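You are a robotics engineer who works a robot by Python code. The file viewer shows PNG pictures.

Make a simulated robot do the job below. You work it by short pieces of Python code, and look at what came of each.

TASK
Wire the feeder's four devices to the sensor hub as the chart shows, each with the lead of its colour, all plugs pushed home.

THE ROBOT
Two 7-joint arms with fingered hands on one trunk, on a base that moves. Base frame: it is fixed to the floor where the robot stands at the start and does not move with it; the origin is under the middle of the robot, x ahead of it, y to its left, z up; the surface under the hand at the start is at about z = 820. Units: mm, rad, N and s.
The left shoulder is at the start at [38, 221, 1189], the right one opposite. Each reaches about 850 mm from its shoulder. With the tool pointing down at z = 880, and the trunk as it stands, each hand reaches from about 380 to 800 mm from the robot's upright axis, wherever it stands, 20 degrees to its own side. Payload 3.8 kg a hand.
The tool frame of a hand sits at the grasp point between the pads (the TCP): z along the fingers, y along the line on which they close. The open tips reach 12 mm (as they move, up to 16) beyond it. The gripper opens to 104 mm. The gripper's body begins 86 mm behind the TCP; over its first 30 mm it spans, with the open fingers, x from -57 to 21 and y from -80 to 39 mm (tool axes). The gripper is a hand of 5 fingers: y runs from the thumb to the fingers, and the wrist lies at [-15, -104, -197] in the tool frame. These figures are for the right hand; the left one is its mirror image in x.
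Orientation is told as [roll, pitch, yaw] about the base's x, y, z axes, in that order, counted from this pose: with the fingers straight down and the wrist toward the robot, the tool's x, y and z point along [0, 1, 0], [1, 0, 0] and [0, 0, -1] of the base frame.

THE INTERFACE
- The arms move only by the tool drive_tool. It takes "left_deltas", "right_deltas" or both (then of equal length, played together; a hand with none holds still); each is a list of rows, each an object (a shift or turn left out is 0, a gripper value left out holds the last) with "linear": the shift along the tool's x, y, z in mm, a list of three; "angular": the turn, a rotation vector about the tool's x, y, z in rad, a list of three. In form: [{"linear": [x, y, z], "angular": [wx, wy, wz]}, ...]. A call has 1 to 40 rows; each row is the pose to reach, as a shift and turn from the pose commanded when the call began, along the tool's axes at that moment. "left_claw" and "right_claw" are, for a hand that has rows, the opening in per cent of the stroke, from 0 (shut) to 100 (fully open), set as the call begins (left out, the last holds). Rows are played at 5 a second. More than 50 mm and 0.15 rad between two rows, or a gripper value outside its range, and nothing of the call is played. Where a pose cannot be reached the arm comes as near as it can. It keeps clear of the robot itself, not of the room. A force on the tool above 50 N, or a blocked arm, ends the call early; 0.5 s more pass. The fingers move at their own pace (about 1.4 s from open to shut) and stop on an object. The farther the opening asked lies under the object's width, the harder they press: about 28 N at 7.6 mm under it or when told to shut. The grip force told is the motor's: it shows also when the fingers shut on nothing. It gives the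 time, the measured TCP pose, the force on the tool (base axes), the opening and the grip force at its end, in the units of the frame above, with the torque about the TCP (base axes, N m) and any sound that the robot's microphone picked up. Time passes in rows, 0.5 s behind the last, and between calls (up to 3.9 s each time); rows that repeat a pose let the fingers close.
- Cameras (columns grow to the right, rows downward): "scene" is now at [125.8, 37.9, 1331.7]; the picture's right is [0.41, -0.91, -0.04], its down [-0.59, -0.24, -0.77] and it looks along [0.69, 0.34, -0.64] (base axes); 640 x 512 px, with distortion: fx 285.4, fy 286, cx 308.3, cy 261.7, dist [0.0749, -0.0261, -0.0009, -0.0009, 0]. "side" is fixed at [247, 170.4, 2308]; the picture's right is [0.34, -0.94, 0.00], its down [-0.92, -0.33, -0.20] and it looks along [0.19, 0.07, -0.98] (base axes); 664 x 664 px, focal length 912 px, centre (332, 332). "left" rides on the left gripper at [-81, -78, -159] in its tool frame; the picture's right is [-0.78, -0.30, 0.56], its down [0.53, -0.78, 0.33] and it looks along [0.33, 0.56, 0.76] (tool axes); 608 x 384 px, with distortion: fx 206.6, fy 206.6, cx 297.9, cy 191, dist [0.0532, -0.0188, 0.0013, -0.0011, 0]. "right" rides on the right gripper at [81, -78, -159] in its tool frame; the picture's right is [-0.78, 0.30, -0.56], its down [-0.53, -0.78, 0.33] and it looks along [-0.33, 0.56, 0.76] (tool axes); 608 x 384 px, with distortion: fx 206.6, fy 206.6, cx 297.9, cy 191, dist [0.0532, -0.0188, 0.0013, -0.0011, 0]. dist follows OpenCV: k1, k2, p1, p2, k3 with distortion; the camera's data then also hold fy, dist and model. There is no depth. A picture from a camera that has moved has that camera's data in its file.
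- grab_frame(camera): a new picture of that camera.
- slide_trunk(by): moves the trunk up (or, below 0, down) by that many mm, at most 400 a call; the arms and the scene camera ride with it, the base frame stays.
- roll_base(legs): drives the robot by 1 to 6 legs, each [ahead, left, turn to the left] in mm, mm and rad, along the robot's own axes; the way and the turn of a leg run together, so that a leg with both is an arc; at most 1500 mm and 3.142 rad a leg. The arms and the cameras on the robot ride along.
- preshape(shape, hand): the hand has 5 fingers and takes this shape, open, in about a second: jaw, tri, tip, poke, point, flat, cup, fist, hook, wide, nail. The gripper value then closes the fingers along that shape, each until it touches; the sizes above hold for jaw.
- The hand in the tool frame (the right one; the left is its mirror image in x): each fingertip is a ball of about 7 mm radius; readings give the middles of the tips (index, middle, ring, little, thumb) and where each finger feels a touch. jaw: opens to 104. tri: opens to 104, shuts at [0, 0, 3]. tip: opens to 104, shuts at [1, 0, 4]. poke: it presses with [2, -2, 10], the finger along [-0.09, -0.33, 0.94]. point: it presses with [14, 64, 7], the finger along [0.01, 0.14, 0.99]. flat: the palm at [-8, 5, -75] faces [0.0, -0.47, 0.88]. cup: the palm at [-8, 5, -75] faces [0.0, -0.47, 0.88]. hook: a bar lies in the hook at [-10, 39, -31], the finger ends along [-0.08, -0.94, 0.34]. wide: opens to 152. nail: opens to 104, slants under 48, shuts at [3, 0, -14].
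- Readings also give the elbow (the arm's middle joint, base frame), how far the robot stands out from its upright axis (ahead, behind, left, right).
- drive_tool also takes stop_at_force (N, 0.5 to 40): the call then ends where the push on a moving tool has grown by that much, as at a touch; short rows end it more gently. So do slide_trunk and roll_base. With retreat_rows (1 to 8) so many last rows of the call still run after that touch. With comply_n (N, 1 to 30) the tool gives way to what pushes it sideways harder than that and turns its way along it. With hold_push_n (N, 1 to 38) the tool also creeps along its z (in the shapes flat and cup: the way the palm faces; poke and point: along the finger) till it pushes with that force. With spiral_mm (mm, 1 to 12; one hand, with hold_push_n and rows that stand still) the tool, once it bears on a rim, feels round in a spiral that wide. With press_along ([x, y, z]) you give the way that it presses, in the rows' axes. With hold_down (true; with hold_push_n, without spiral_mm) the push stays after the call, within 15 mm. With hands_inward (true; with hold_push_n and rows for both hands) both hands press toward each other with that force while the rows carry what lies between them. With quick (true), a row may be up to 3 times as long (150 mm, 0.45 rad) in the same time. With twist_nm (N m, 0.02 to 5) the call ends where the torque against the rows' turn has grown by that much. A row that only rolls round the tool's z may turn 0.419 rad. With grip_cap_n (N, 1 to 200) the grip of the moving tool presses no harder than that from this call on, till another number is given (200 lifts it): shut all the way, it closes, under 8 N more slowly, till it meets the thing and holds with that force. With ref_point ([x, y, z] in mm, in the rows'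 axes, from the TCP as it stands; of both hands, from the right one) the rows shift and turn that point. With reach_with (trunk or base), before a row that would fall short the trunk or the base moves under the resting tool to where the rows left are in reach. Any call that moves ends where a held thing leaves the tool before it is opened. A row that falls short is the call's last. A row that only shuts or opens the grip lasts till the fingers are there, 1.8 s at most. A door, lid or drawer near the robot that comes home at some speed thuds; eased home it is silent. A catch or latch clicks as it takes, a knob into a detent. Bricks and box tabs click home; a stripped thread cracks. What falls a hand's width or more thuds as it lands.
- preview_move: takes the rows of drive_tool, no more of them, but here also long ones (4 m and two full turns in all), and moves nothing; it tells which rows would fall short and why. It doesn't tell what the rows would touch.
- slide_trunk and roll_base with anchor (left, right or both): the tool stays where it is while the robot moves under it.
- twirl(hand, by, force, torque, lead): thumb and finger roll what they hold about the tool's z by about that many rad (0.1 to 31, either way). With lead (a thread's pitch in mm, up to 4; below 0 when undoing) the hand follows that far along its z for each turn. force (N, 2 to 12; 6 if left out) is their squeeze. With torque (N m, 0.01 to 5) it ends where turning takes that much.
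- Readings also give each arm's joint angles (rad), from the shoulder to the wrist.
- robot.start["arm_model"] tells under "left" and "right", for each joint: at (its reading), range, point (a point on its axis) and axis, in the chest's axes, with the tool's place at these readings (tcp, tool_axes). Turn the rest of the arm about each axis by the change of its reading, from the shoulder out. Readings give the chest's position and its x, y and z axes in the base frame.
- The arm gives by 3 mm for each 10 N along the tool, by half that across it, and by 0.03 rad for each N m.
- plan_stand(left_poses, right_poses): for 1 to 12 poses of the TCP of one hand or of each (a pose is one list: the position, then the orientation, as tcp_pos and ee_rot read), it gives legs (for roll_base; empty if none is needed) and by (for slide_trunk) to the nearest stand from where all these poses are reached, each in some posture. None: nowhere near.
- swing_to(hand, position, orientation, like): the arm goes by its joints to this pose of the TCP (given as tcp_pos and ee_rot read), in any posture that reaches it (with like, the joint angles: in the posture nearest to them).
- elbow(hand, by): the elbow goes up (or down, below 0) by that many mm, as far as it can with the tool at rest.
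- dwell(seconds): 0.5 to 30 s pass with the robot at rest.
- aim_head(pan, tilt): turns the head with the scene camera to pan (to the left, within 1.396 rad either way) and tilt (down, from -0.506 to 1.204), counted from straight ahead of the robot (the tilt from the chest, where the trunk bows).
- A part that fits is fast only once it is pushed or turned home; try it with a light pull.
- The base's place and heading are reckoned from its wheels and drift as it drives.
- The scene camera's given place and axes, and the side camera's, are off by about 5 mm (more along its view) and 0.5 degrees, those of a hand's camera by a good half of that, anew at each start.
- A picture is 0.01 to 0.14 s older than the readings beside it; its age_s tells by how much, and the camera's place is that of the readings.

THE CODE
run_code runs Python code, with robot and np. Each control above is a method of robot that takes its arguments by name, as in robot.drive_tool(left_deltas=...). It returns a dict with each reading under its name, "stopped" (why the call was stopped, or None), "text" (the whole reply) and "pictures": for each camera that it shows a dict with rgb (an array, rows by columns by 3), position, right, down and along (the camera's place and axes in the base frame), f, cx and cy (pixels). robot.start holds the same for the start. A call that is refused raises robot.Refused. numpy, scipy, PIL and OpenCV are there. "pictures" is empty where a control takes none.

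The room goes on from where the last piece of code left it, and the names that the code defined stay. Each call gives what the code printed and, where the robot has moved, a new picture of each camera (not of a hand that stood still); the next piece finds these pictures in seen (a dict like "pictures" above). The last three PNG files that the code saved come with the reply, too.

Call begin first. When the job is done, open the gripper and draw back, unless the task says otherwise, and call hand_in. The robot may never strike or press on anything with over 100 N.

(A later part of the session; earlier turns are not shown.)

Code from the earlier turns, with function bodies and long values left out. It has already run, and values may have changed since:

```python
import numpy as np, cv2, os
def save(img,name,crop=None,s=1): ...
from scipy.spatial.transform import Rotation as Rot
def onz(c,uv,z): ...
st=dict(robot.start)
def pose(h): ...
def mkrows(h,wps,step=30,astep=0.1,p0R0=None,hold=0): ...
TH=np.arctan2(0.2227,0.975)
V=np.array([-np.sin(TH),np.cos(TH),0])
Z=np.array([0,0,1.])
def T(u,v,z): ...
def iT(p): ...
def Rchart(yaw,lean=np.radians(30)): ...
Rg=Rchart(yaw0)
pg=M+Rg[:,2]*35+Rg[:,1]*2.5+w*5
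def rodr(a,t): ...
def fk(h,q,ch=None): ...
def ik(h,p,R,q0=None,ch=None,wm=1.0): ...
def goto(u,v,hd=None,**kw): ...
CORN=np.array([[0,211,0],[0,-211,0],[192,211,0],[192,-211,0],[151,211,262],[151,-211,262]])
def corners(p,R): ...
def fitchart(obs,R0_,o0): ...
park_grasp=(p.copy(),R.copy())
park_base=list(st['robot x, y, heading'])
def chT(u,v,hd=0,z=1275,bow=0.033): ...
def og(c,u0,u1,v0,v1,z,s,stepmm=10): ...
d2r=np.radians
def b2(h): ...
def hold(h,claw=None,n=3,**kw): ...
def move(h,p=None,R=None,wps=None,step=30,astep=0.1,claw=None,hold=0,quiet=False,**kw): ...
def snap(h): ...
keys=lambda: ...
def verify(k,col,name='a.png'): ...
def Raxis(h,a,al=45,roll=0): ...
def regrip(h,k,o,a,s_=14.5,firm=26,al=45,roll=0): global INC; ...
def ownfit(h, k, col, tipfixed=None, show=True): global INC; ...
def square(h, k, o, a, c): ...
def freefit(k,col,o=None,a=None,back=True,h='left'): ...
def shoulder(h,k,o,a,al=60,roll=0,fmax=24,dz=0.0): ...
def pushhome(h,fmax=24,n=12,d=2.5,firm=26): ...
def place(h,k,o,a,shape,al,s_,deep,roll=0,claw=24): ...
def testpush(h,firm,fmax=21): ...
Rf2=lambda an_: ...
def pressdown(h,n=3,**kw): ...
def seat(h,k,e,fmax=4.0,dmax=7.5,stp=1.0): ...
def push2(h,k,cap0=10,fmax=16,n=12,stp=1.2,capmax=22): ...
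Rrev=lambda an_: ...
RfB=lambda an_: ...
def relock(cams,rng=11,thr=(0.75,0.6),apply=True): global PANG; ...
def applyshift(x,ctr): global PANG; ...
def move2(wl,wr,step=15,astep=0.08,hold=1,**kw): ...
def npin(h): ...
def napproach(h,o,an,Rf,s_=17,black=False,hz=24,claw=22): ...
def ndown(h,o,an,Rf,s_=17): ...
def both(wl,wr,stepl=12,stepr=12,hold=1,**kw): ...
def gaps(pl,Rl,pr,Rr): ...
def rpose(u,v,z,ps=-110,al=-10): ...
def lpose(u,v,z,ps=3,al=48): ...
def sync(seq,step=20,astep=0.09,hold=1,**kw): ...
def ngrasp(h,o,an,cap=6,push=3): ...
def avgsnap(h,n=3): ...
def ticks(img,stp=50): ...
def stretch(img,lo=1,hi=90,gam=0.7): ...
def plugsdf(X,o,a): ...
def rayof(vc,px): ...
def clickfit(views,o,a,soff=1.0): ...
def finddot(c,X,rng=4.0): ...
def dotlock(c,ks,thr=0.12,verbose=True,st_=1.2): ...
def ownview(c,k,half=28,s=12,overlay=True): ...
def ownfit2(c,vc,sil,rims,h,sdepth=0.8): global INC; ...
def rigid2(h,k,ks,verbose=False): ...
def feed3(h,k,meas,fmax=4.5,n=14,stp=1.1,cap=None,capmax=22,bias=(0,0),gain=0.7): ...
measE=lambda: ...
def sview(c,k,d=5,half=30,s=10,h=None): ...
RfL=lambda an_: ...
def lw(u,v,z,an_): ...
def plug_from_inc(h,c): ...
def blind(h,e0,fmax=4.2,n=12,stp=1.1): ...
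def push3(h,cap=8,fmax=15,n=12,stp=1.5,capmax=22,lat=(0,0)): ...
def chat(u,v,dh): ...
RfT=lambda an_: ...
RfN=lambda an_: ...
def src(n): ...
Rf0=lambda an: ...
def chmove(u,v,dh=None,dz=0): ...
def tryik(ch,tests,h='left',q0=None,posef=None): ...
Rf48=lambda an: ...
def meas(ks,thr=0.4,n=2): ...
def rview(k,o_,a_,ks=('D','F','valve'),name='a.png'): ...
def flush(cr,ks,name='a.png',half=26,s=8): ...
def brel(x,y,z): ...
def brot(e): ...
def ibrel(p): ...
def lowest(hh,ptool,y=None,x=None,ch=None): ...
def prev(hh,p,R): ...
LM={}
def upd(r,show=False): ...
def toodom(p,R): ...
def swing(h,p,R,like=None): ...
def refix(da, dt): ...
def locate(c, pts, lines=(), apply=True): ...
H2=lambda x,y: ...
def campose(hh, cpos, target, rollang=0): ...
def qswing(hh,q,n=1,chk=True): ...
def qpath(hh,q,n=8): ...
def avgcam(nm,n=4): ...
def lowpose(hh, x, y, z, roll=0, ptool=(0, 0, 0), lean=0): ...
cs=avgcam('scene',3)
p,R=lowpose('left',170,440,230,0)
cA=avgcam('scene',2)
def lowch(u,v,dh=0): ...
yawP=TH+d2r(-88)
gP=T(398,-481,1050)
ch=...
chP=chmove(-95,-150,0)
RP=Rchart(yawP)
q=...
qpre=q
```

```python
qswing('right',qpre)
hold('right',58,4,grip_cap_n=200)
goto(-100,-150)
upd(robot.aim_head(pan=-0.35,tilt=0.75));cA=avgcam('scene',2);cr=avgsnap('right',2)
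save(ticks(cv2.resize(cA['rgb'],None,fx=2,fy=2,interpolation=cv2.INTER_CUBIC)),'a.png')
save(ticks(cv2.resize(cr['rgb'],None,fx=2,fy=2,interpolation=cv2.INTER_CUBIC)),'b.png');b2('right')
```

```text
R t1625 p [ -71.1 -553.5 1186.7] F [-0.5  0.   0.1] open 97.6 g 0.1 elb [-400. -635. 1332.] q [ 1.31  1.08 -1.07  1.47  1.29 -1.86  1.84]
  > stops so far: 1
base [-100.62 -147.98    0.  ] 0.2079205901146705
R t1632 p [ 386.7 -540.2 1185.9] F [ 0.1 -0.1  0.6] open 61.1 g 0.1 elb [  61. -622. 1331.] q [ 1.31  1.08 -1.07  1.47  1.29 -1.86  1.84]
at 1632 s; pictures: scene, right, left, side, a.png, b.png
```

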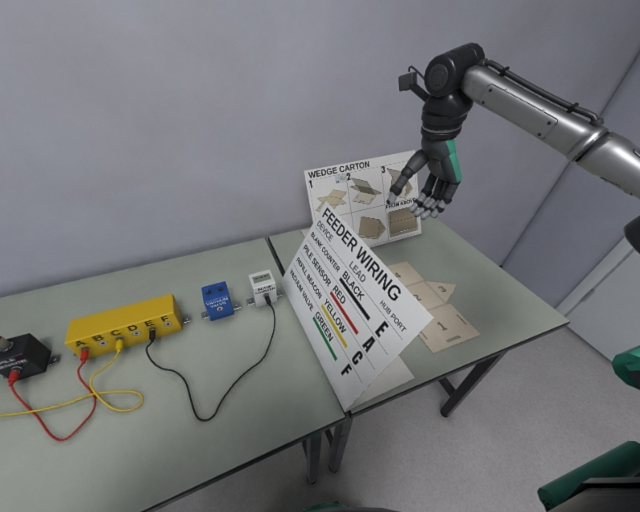

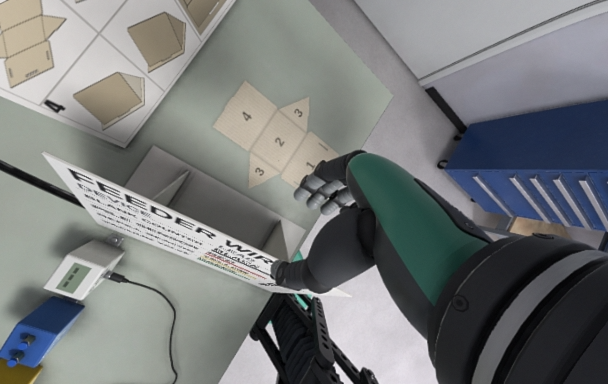

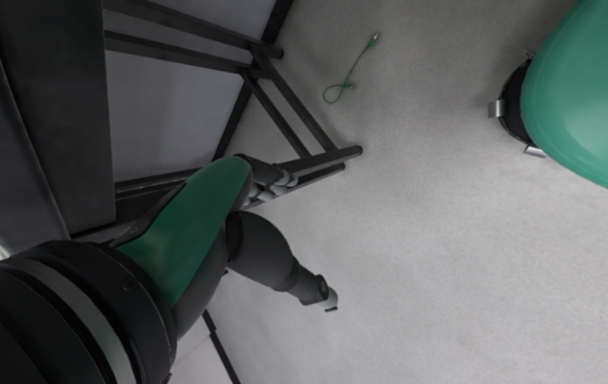

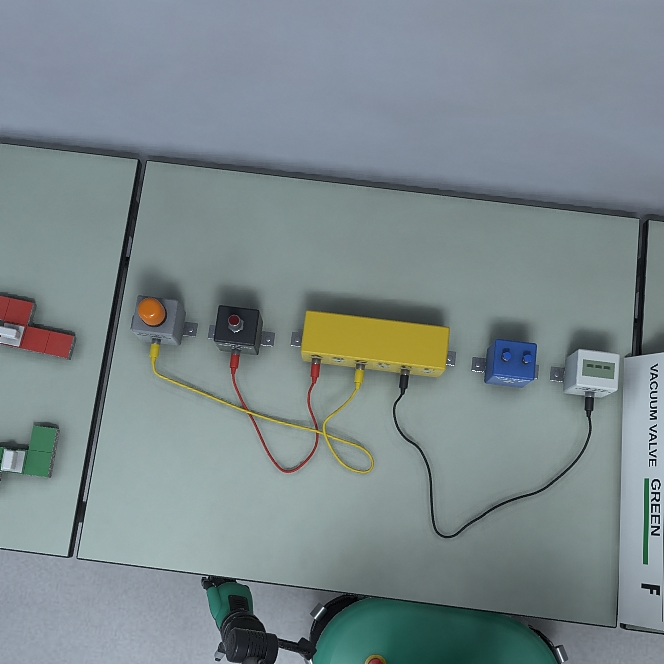

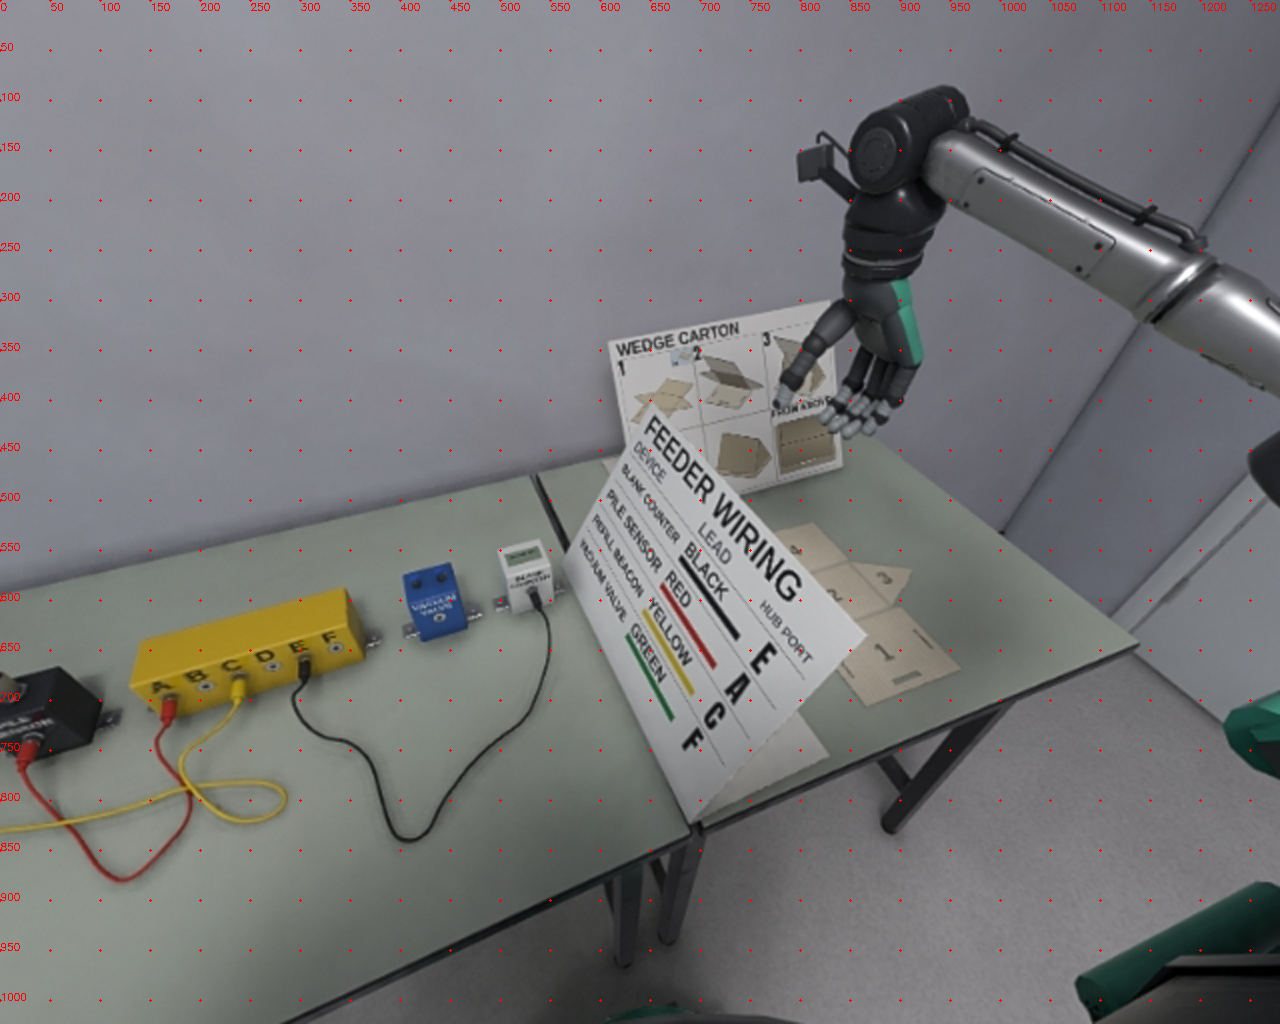

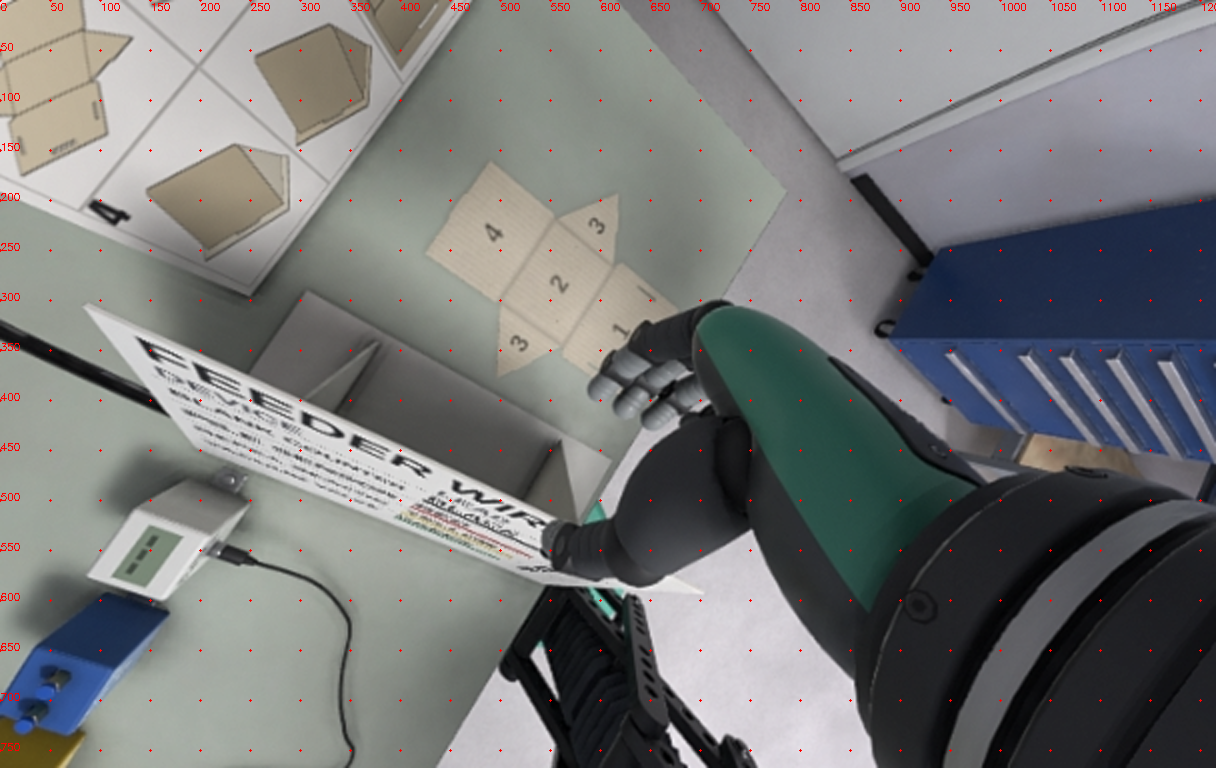

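```python
locate(cA,[(H2(691,827),LM['FR']),(H2(531,475),LM['BR'])],[(H2(290,1021),LM['FR'],V),(H2(1138,646),LM['FR'],V)],apply=False)
obs=[(cA,0,H2(564,564)),(cA,1,H2(693,823)),(cA,3,H2(829,755)),(cA,4,H2(653,402)),(cA,5,H2(867,635)),(cr,0,H2(199,446)),(cr,2,H2(308,290)),(cr,3,H2(612,459)),(cr,4,H2(84,305)),(cr,5,H2(703,594))]
Rc_,oc_=fitchart(obs,rodr(Z,yawP),T(395,-348,821))
print(iT(oc_),np.degrees(Rot.from_matrix(Rc_).as_euler('xyz')-[0,0,TH]))
for i in range(6): print(i,iT(oc_+Rc_@CORN[i]).round())
for px in (H2(84,305),H2(703,594)): print('top by hand cam',iT(onz(cr,px,1082)).round(1))
```

```text
fix [ 6.1 -3.3 -3.7] res [ 4.9  2.3 -1.4 -1.5  2.9  0.6]
[-10.61  13.68   0.99  -0.01  -0.01   0.02] [-3.11  0.25 -1.78  0.34  0.26 -1.19 -3.09 -0.95 -0.97 -0.6  -0.19 -0.63 -0.29 -0.74  0.82  0.23  1.13  0.41  1.48 -0.44]
[ 387.71 -332.3   821.99] [  0.34  -0.59 -86.7 ]
0 [ 598. -320.  823.]
1 [ 177. -344.  821.]
2 [ 609. -512.  825.]
3 [ 188. -536.  823.]
4 [ 605. -468. 1087.]
5 [ 184. -493. 1084.]
top by hand cam [ 608.6 -466.7 1082. ]
top by hand cam [ 184.  -490.3 1082. ]
at 1632 s; pictures: none, as the robot has not moved
```

```python
yawP=TH+d2r(-86.7);RP=Rchart(yawP);top=T(395,-479.5,1083);gP=top+RP[:,2]*38
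r=move('right',wps=[(gP-RP[:,2]*75,RP)],step=15,hold=1,quiet=True)
r=move('right',gP,RP,step=6,stop_at_force=3)
cr=snap('right');save(cr['rgb'],'a.png',s=1.6)
```

```text
R t1638 p [ 392.9 -461.2 1048.9] F [ 0.2  1.3 -0.7] open 61.1 g 0.1 elb [  76. -596. 1283.] q [ 1.11  0.96 -1.18  1.52  1.2  -1.61  2.  ]
at 1637 s; pictures: scene, right, side, a.png
```

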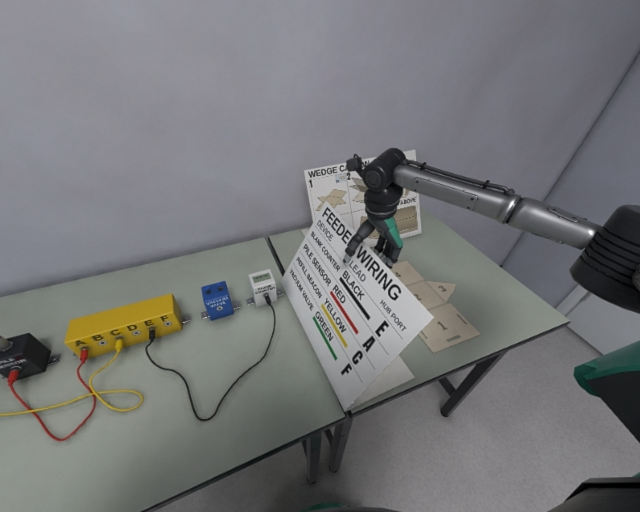

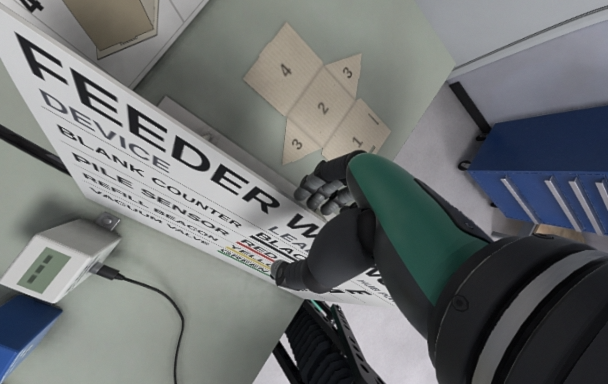

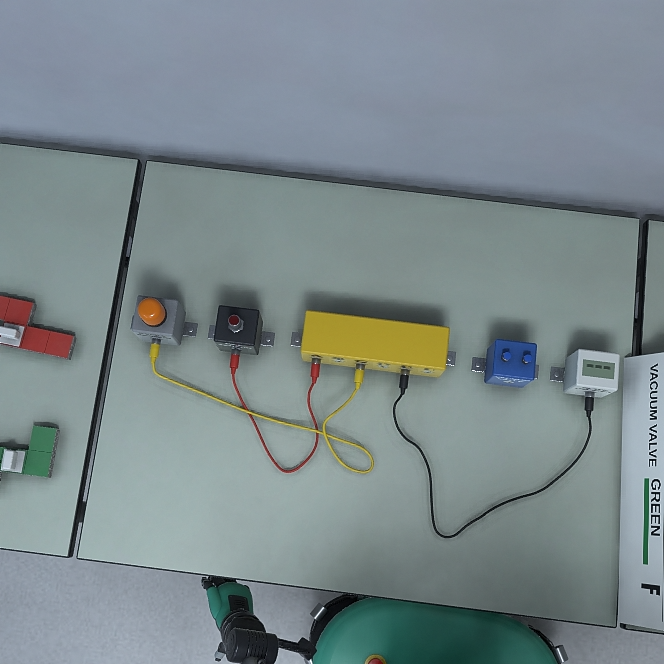

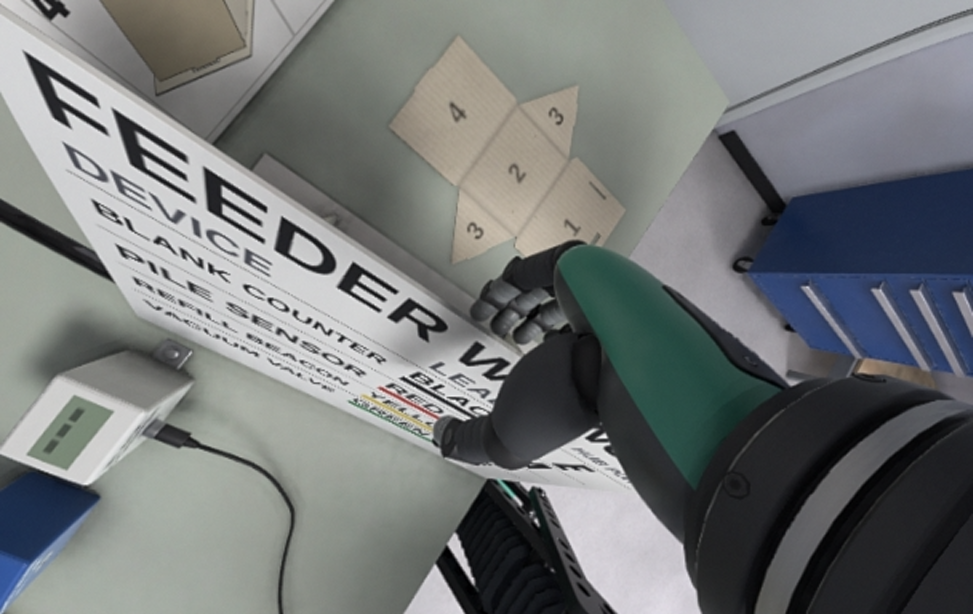

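```python
hold('right',18,5);b2('right')
hold('right',0,7,grip_cap_n=200);b2('right');print(st['right_touch'],st['right_fingertips'])
p,R=pose('right');park2=(p.copy(),R.copy(),list(st['robot x, y, heading']),oc_.copy(),Rc_.copy())
chp=R.T@(oc_-p);chR=R.T@Rc_
r=move('right',p+Z*60,R,step=5,hold=4);print(st['right_touch'],st['right_mean force'])
cA=avgcam('scene',2);save(ticks(cv2.resize(cA['rgb'],None,fx=2,fy=2,interpolation=cv2.INTER_CUBIC)),'a.png')
```

```text
R t1640 p [ 393.  -461.4 1049. ] F [ 0.3 -0.4 -0.2] open 16.8 g 0.0 elb [  76. -596. 1283.] q [ 1.11  0.96 -1.18  1.52  1.2  -1.61  2.  ]
R t1642 p [ 393.  -461.3 1048.7] F [-0.  -0.5  0.2] open 0.0 g 28.2 elb [  76. -600. 1282.] q [ 1.11  0.96 -1.18  1.52  1.2  -1.61  1.99]
[[7.9, 0.4, 4.5], [-10.6, 1.4, 2.5], [-27.1, 0.1, 0.7], [-41.3, -0.1, -13.0], [0.6, -2.0, 2.0]] [[7.9, 5.2, 4.4], [-9.4, 4.2, 3.3], [-28.2, 3.5, 0.6], [-43.6, 3.9, -13.0], [0.9, -6.3, 1.9]]
R t1645 p [ 393.2 -461.6 1110.2] F [-0.   0.2 -2.9] open 0.0 g 27.7 elb [  77. -603. 1300.] q [ 1.19  0.97 -1.12  1.56  1.24 -1.74  1.99]
[[7.6, 2.3, 4.3], [-10.3, -0.2, 3.3], [-27.0, -2.2, -0.2], None, [0.6, -1.7, 1.6]] [-0.13371913648728476, -0.06260345467380304, -2.58]
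at 1645 s; pictures: scene, right, side, a.png
```

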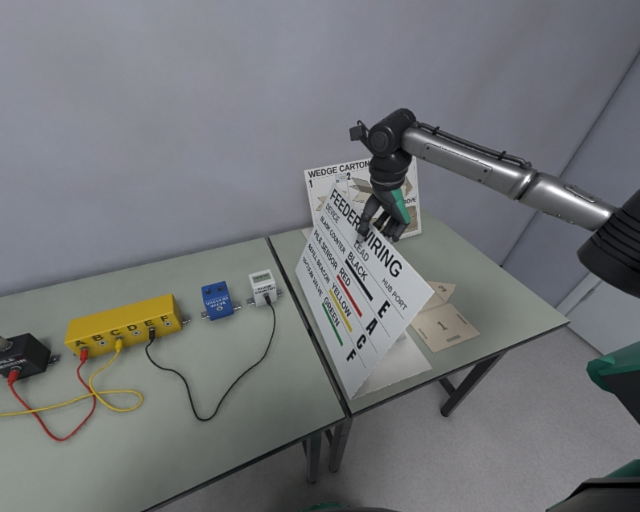

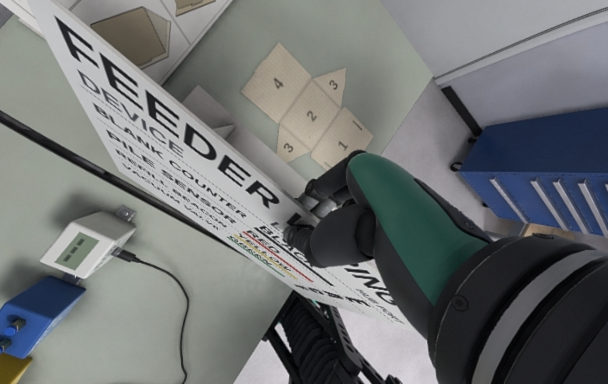

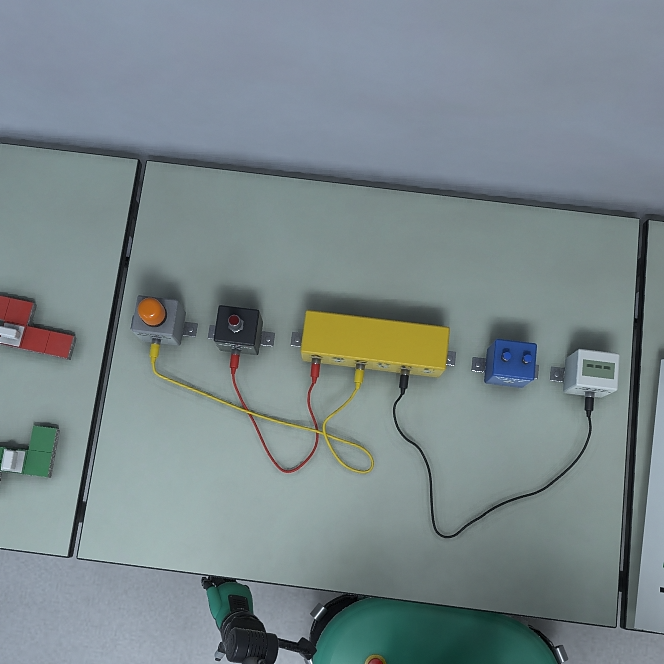

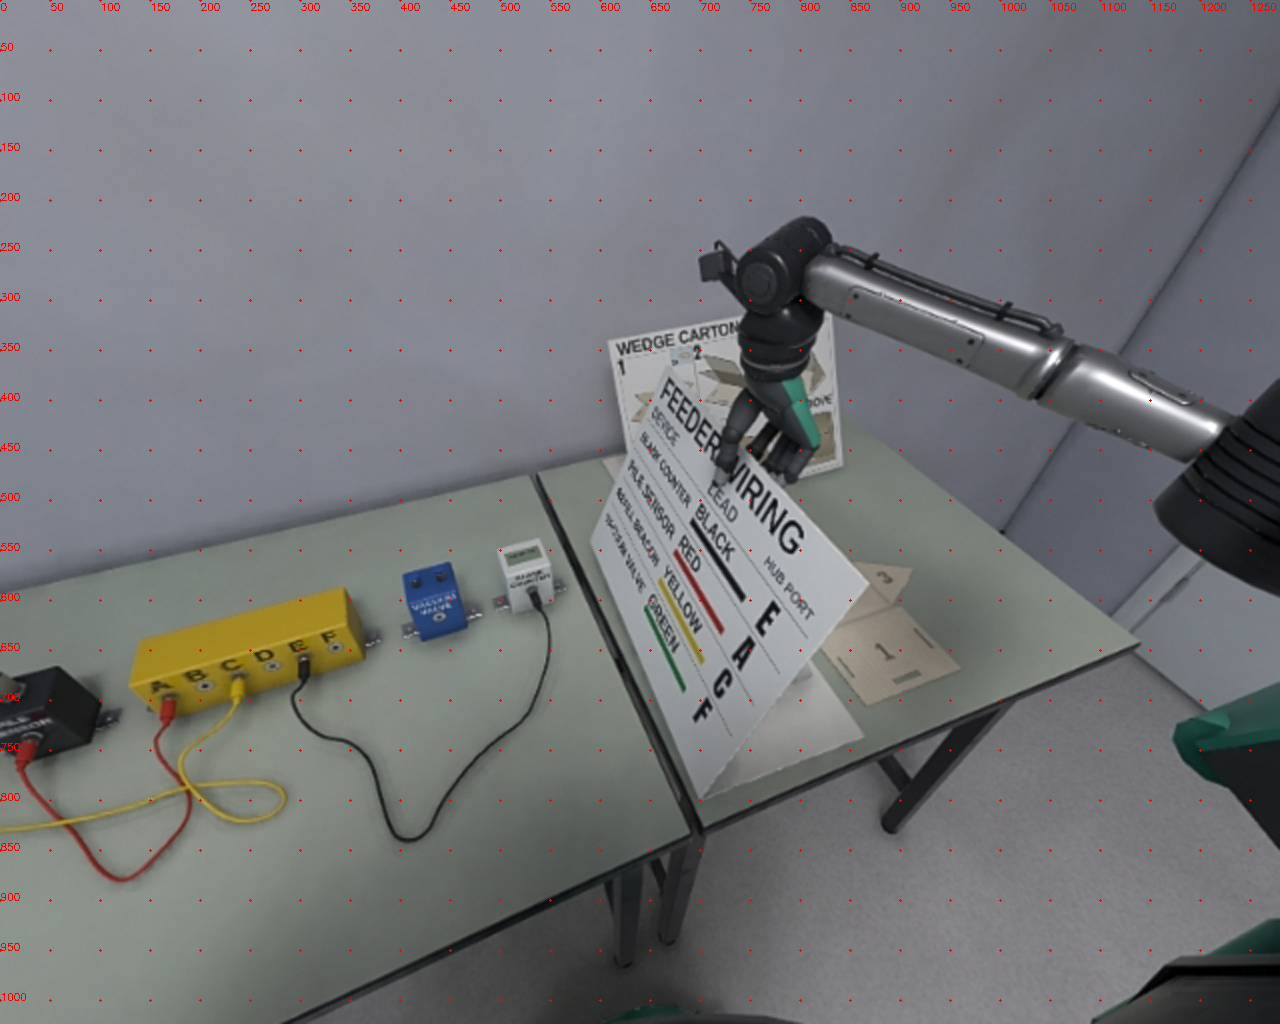

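```python
goto(-570,-150,st['robot x, y, heading'][2])
bh=st['robot x, y, heading'][2]
wps=[(brel(490,-300,1130),Rchart(bh-0.8,d2r(20))),(brel(490,-250,1130),Rchart(bh,d2r(12)))]
print(robot.preview_move(right_deltas=mkrows('right',wps,50,0.15))['text'][:150])
r=move('right',wps=wps,step=15,astep=0.05,hold=2);print(st['right_touch'])
upd(robot.aim_head(pan=-0.3,tilt=0.6))
```

```text
> right_touch: [[7.5, 1.6, 3.8], [-10.0, 0.5, 2.5], [-27.2, -3.1, -0.2], -, [0.7, -1.8, 1.8]]
  > stops so far: 1
base [-567.71 -148.02    0.  ] 0.2009205901146705
every row is in reach
right fingertips at the last pose, as now bent (base frame): [[64.0, -400.0, 1127.0], [68.0, -417.0, 1128.0], [70.0, -434.0, 113
R t1655 p [ -86.9 -408.6 1131.9] F [-0.1 -0.6 -2.3] open 0.0 g 27.7 elb [-409. -619. 1310.] q [ 1.2   1.07 -1.17  1.87  1.12 -1.38  0.77]
[[6.0, 1.5, 4.5], [-9.9, 0.0, 3.5], [-27.6, -1.9, -1.3], None, [-0.6, -2.9, 1.8]]
at 1656 s; pictures: scene, right, left, side
```

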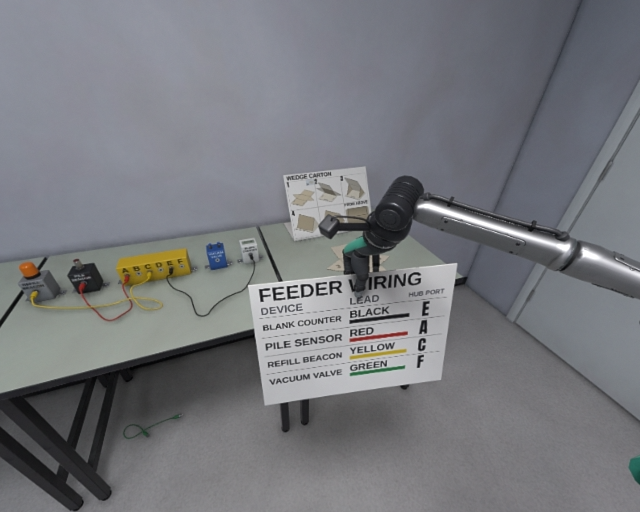

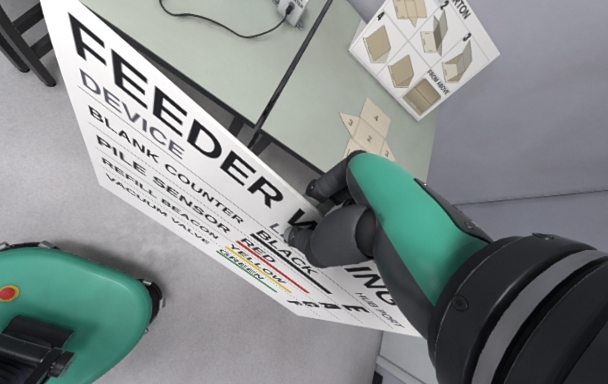

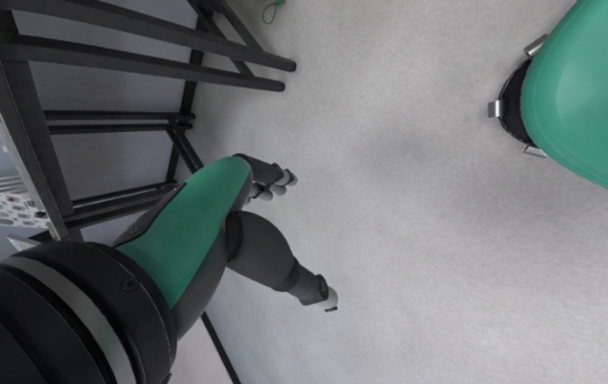

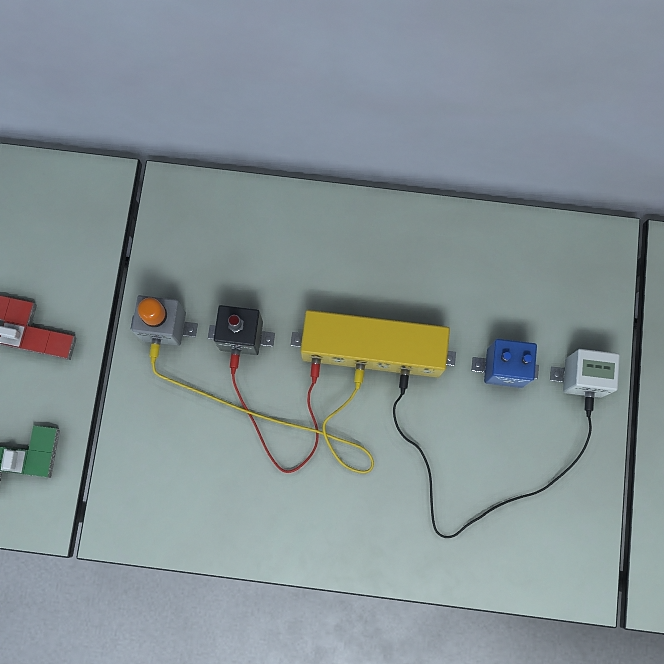

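```python
goto(-580,400,TH+0.035) if False else goto(-580,400)
bh=st['robot x, y, heading'][2]
wps=[(brel(500,-230,1000),Rchart(TH,d2r(8))),(brel(510,-215,830),Rchart(TH,d2r(2)))]
r=move('right',wps=wps,step=20,astep=0.05,hold=1)
r=upd(robot.slide_trunk(by=-240));print(ibrel(st['chest position']).round(),ibrel(st['left_tcp_pos']).round(),ibrel(st['right_tcp_pos']).round(),st['trunk travel left (down, up)'])
r=upd(robot.slide_trunk(by=-205));print(ibrel(st['chest position']).round(),ibrel(st['left_tcp_pos']).round(),ibrel(st['right_tcp_pos']).round(),st['trunk travel left (down, up)'])
b2('right');upd(robot.aim_head(pan=-0.1,tilt=0.45));cA=avgcam('scene',2);save(ticks(cv2.resize(cA['rgb'],None,fx=2,fy=2,interpolation=cv2.INTER_CUBIC)),'a.png')
```

```text
> right_touch: [[5.8, 2.1, 4.2], [-9.7, 0.0, 3.4], [-27.2, -1.3, -0.8], -, [0.6, -1.8, 2.8]]
  > stops so far: 1
base [-580.9   389.67    0.  ] 0.2049205901146705
R t1663 p [-77.  164.8 830.9] F [-0.1  0.  -2.6] open 0.0 g 27.3 elb [-411.  -10. 1190.] q [ 0.76  0.73 -1.38  1.36  0.44 -0.71  1.06]
[  24.   -1. 1115.] [165. 439. 420.] [ 509. -213.  593.] [-190.0, 267.0]
[119.  -2. 890.] [165. 439. 231.] [ 509. -214.  404.] [0.0, 456.0]
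R t1670 p [-75.9 165.9 403.8] F [ 0.8 -0.4 -1.5] open 0.0 g 28.5 elb [-470.    9.  626.] q [ 0.29  0.6  -0.32  2.05  0.14 -1.05  0.58]
at 1671 s; pictures: scene, right, left, side, a.png
```

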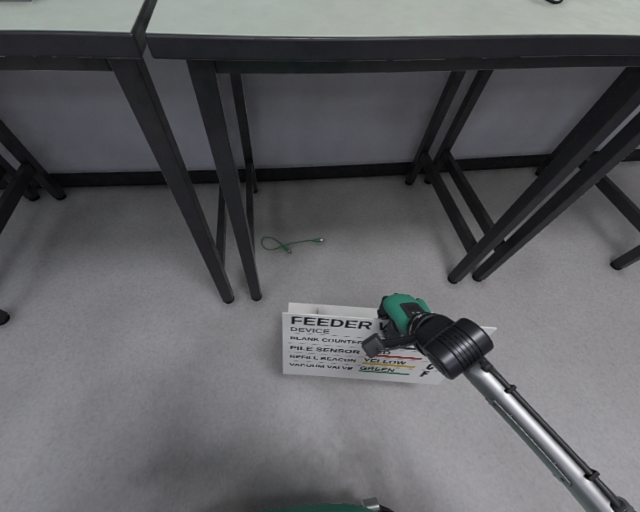

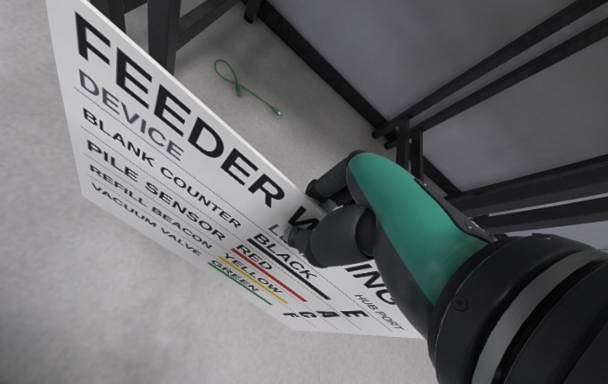

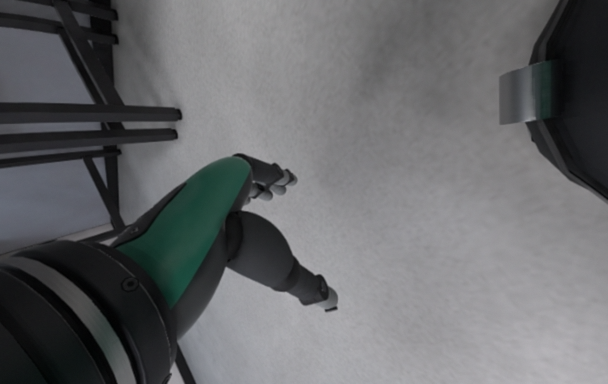

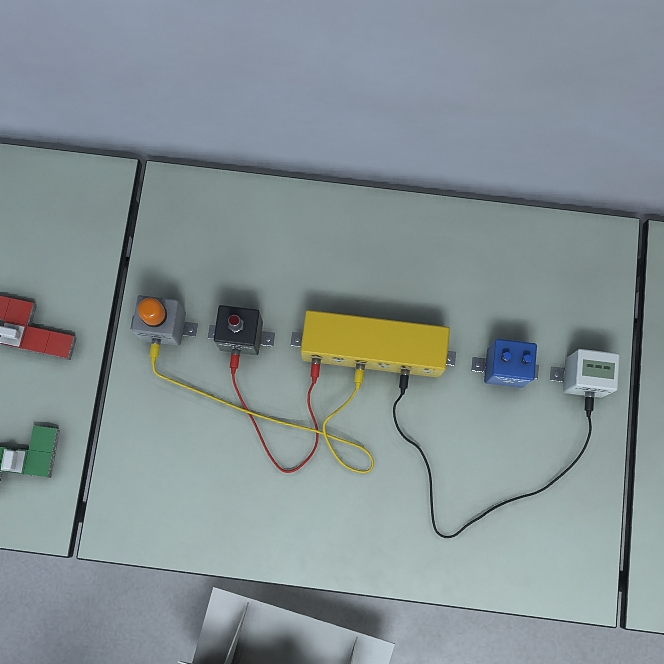

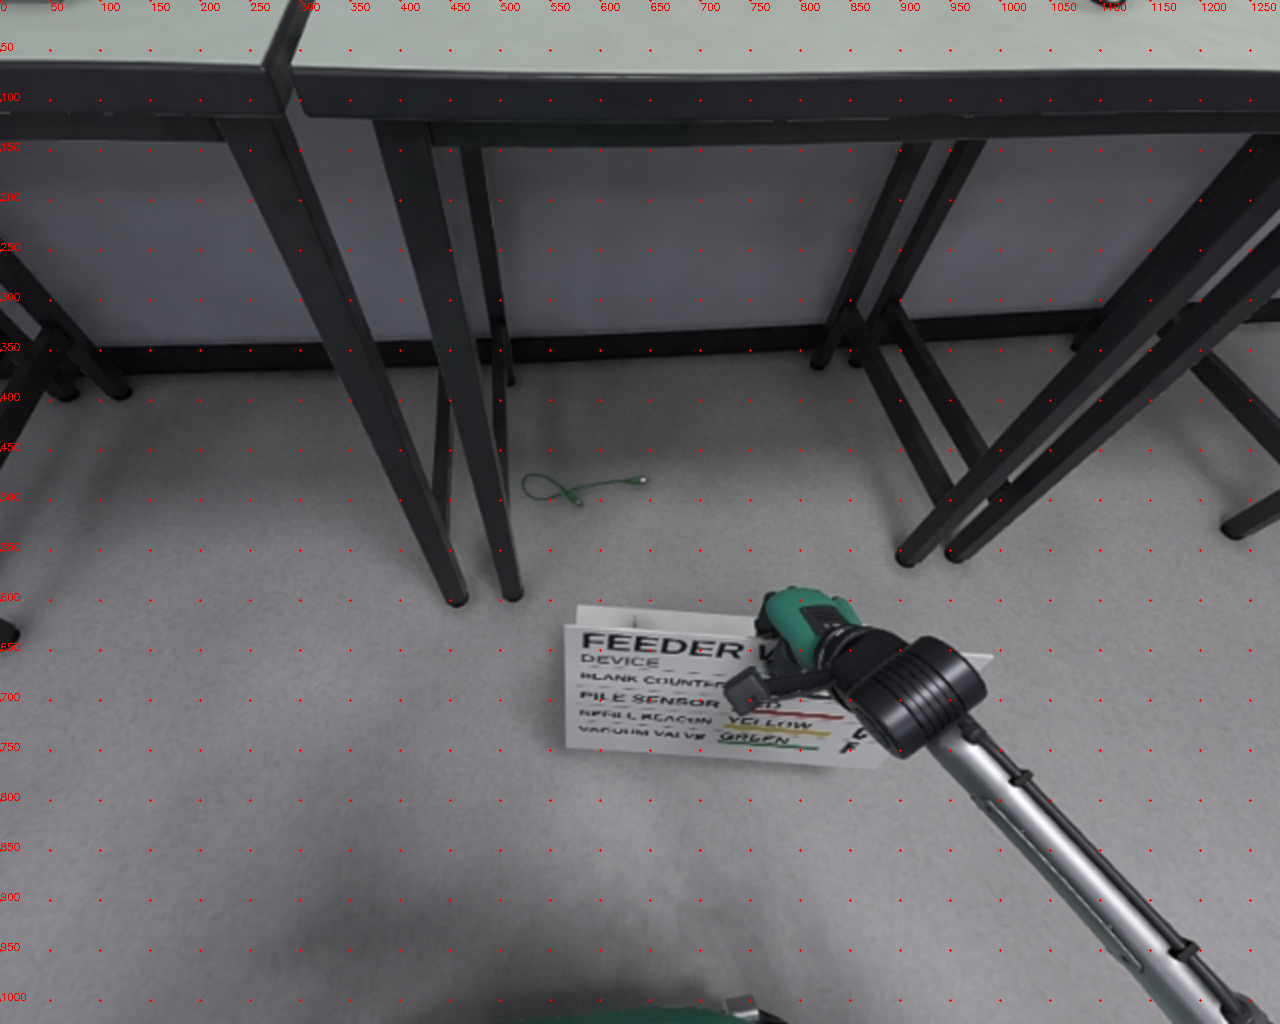

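```python
cr=avgsnap('right',2)
locate(cA,[(H2(291,68),LM['FL'])],[(H2(1270,69),LM['FR'],V),(H2(700,74),LM['FR'],V)],apply=False)
for nm,px,z in [('legL',(513,597),5),('legL2',(456,602),5),('legR',(906,562),5),('legRB',(818,365),5),('legLB',(510,383),5),('G1',(644,480),7),('G2',(579,502),7),('loop',(523,485),3),('loopfar',(535,474),3)]: print(nm,iT(onz(cA,H2(*px),z)).round())
p,R=pose('right')
obs=[(cA,0,H2(565,747)),(cA,2,H2(578,605)),(cA,4,H2(565,625)),(cA,5,H2(993,655)),(cr,0,(81,199)),(cr,1,(292,331)),(cr,5,(421,337))]
Rc_,oc_=fitchart(obs,R@chR,p+R@chp)
print(np.degrees(Rot.from_matrix(Rc_).as_euler('xyz')-[0,0,TH]))
chp=R.T@(oc_-p);chR=R.T@Rc_;print(corners(p,R))
```

```text
fix [ 20.6  18.8 -30.9] res [ 0.2  0.  -0.1  0.4]
legL [213. 463.   5.]
legL2 [212. 564.   5.]
legR [ 228. -306.    5.]
legRB [ 797. -302.    5.]
legLB [775. 464.   5.]
G1 [465. 184.   7.]
G2 [418. 327.   7.]
loop [472. 440.   3.]
loopfar [500. 414.   3.]
[-38.28  -0.19 -13.86  -0.     0.17  -0.14] [-1.76  1.97 -1.9   2.32  1.78 -0.59 -5.66  1.04  1.45  0.19 -6.47 -0.75 25.46 -0.01]
[  1.96 -19.08  -9.3 ]
[[ -90.  385.  133.]
 [-154.  -32.  120.]
 [  89.  356.  196.]
 [  25.  -61.  182.]
 [ -35.  367.  430.]
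 [ -99.  -50.  416.]]
at 1671 s; pictures: none, as the robot has not moved
```

```python
LM['legL']=T(222,461,5);LM['legR']=T(222,-308,5);LM['legL2']=T(222,561,5)
locate(cA,[(H2(513,597),LM['legL']),(H2(906,562),LM['legR']),(H2(456,602),LM['legL2'])])
p,R=pose('right');print(corners(p,R))
yw=np.degrees(Rot.from_matrix(R@chR).as_euler('xyz')[2]-TH);print('chart yaw',yw)
Rk=rodr(Z,-d2r(yw))@R;Rk=rodr(V,-d2r(15))@Rk
pt=T(iT(p)[0]+60,175,305);print(corners(pt,Rk))
r=move('right',pt,Rk,step=10,astep=0.03,hold=4)
upd(robot.aim_head(pan=-0.1,tilt=0.45));cA=avgcam('scene',2);cr=avgsnap('right',2);cl=avgsnap('left',2)
save(ticks(cv2.resize(cA['rgb'],None,fx=2,fy=2,interpolation=cv2.INTER_CUBIC)),'a.png');save(ticks(cv2.resize(cr['rgb'],None,fx=2,fy=2,interpolation=cv2.INTER_CUBIC)),'b.png')
```

```text
fix [  5.4   8.3 -19. ] res [-0.2 -0.8  0.1 -0.2  0.1  1. ]
base now [-573.  402.    0.] -0.039
[[ -83.  389.  133.]
 [-154.  -27.  119.]
 [  95.  356.  196.]
 [  24.  -60.  182.]
 [ -28.  370.  430.]
 [-100.  -46.  416.]]
chart yaw -10.394719652570684
[[  8. 391.  34.]
 [ 16. -31.  22.]
 [167. 391. 141.]
 [175. -31. 129.]
 [-13. 382. 335.]
 [ -5. -40. 323.]]
R t1675 p [-13.8 176.8 304.6] F [-0.5 -0.6 -3.4] open 0.0 g 28.4 elb [-444.   49.  604.] q [ 0.4   0.47 -0.43  1.57 -0.05 -0.44  0.5 ]
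at 1676 s; pictures: scene, right, side, a.png, b.png
```

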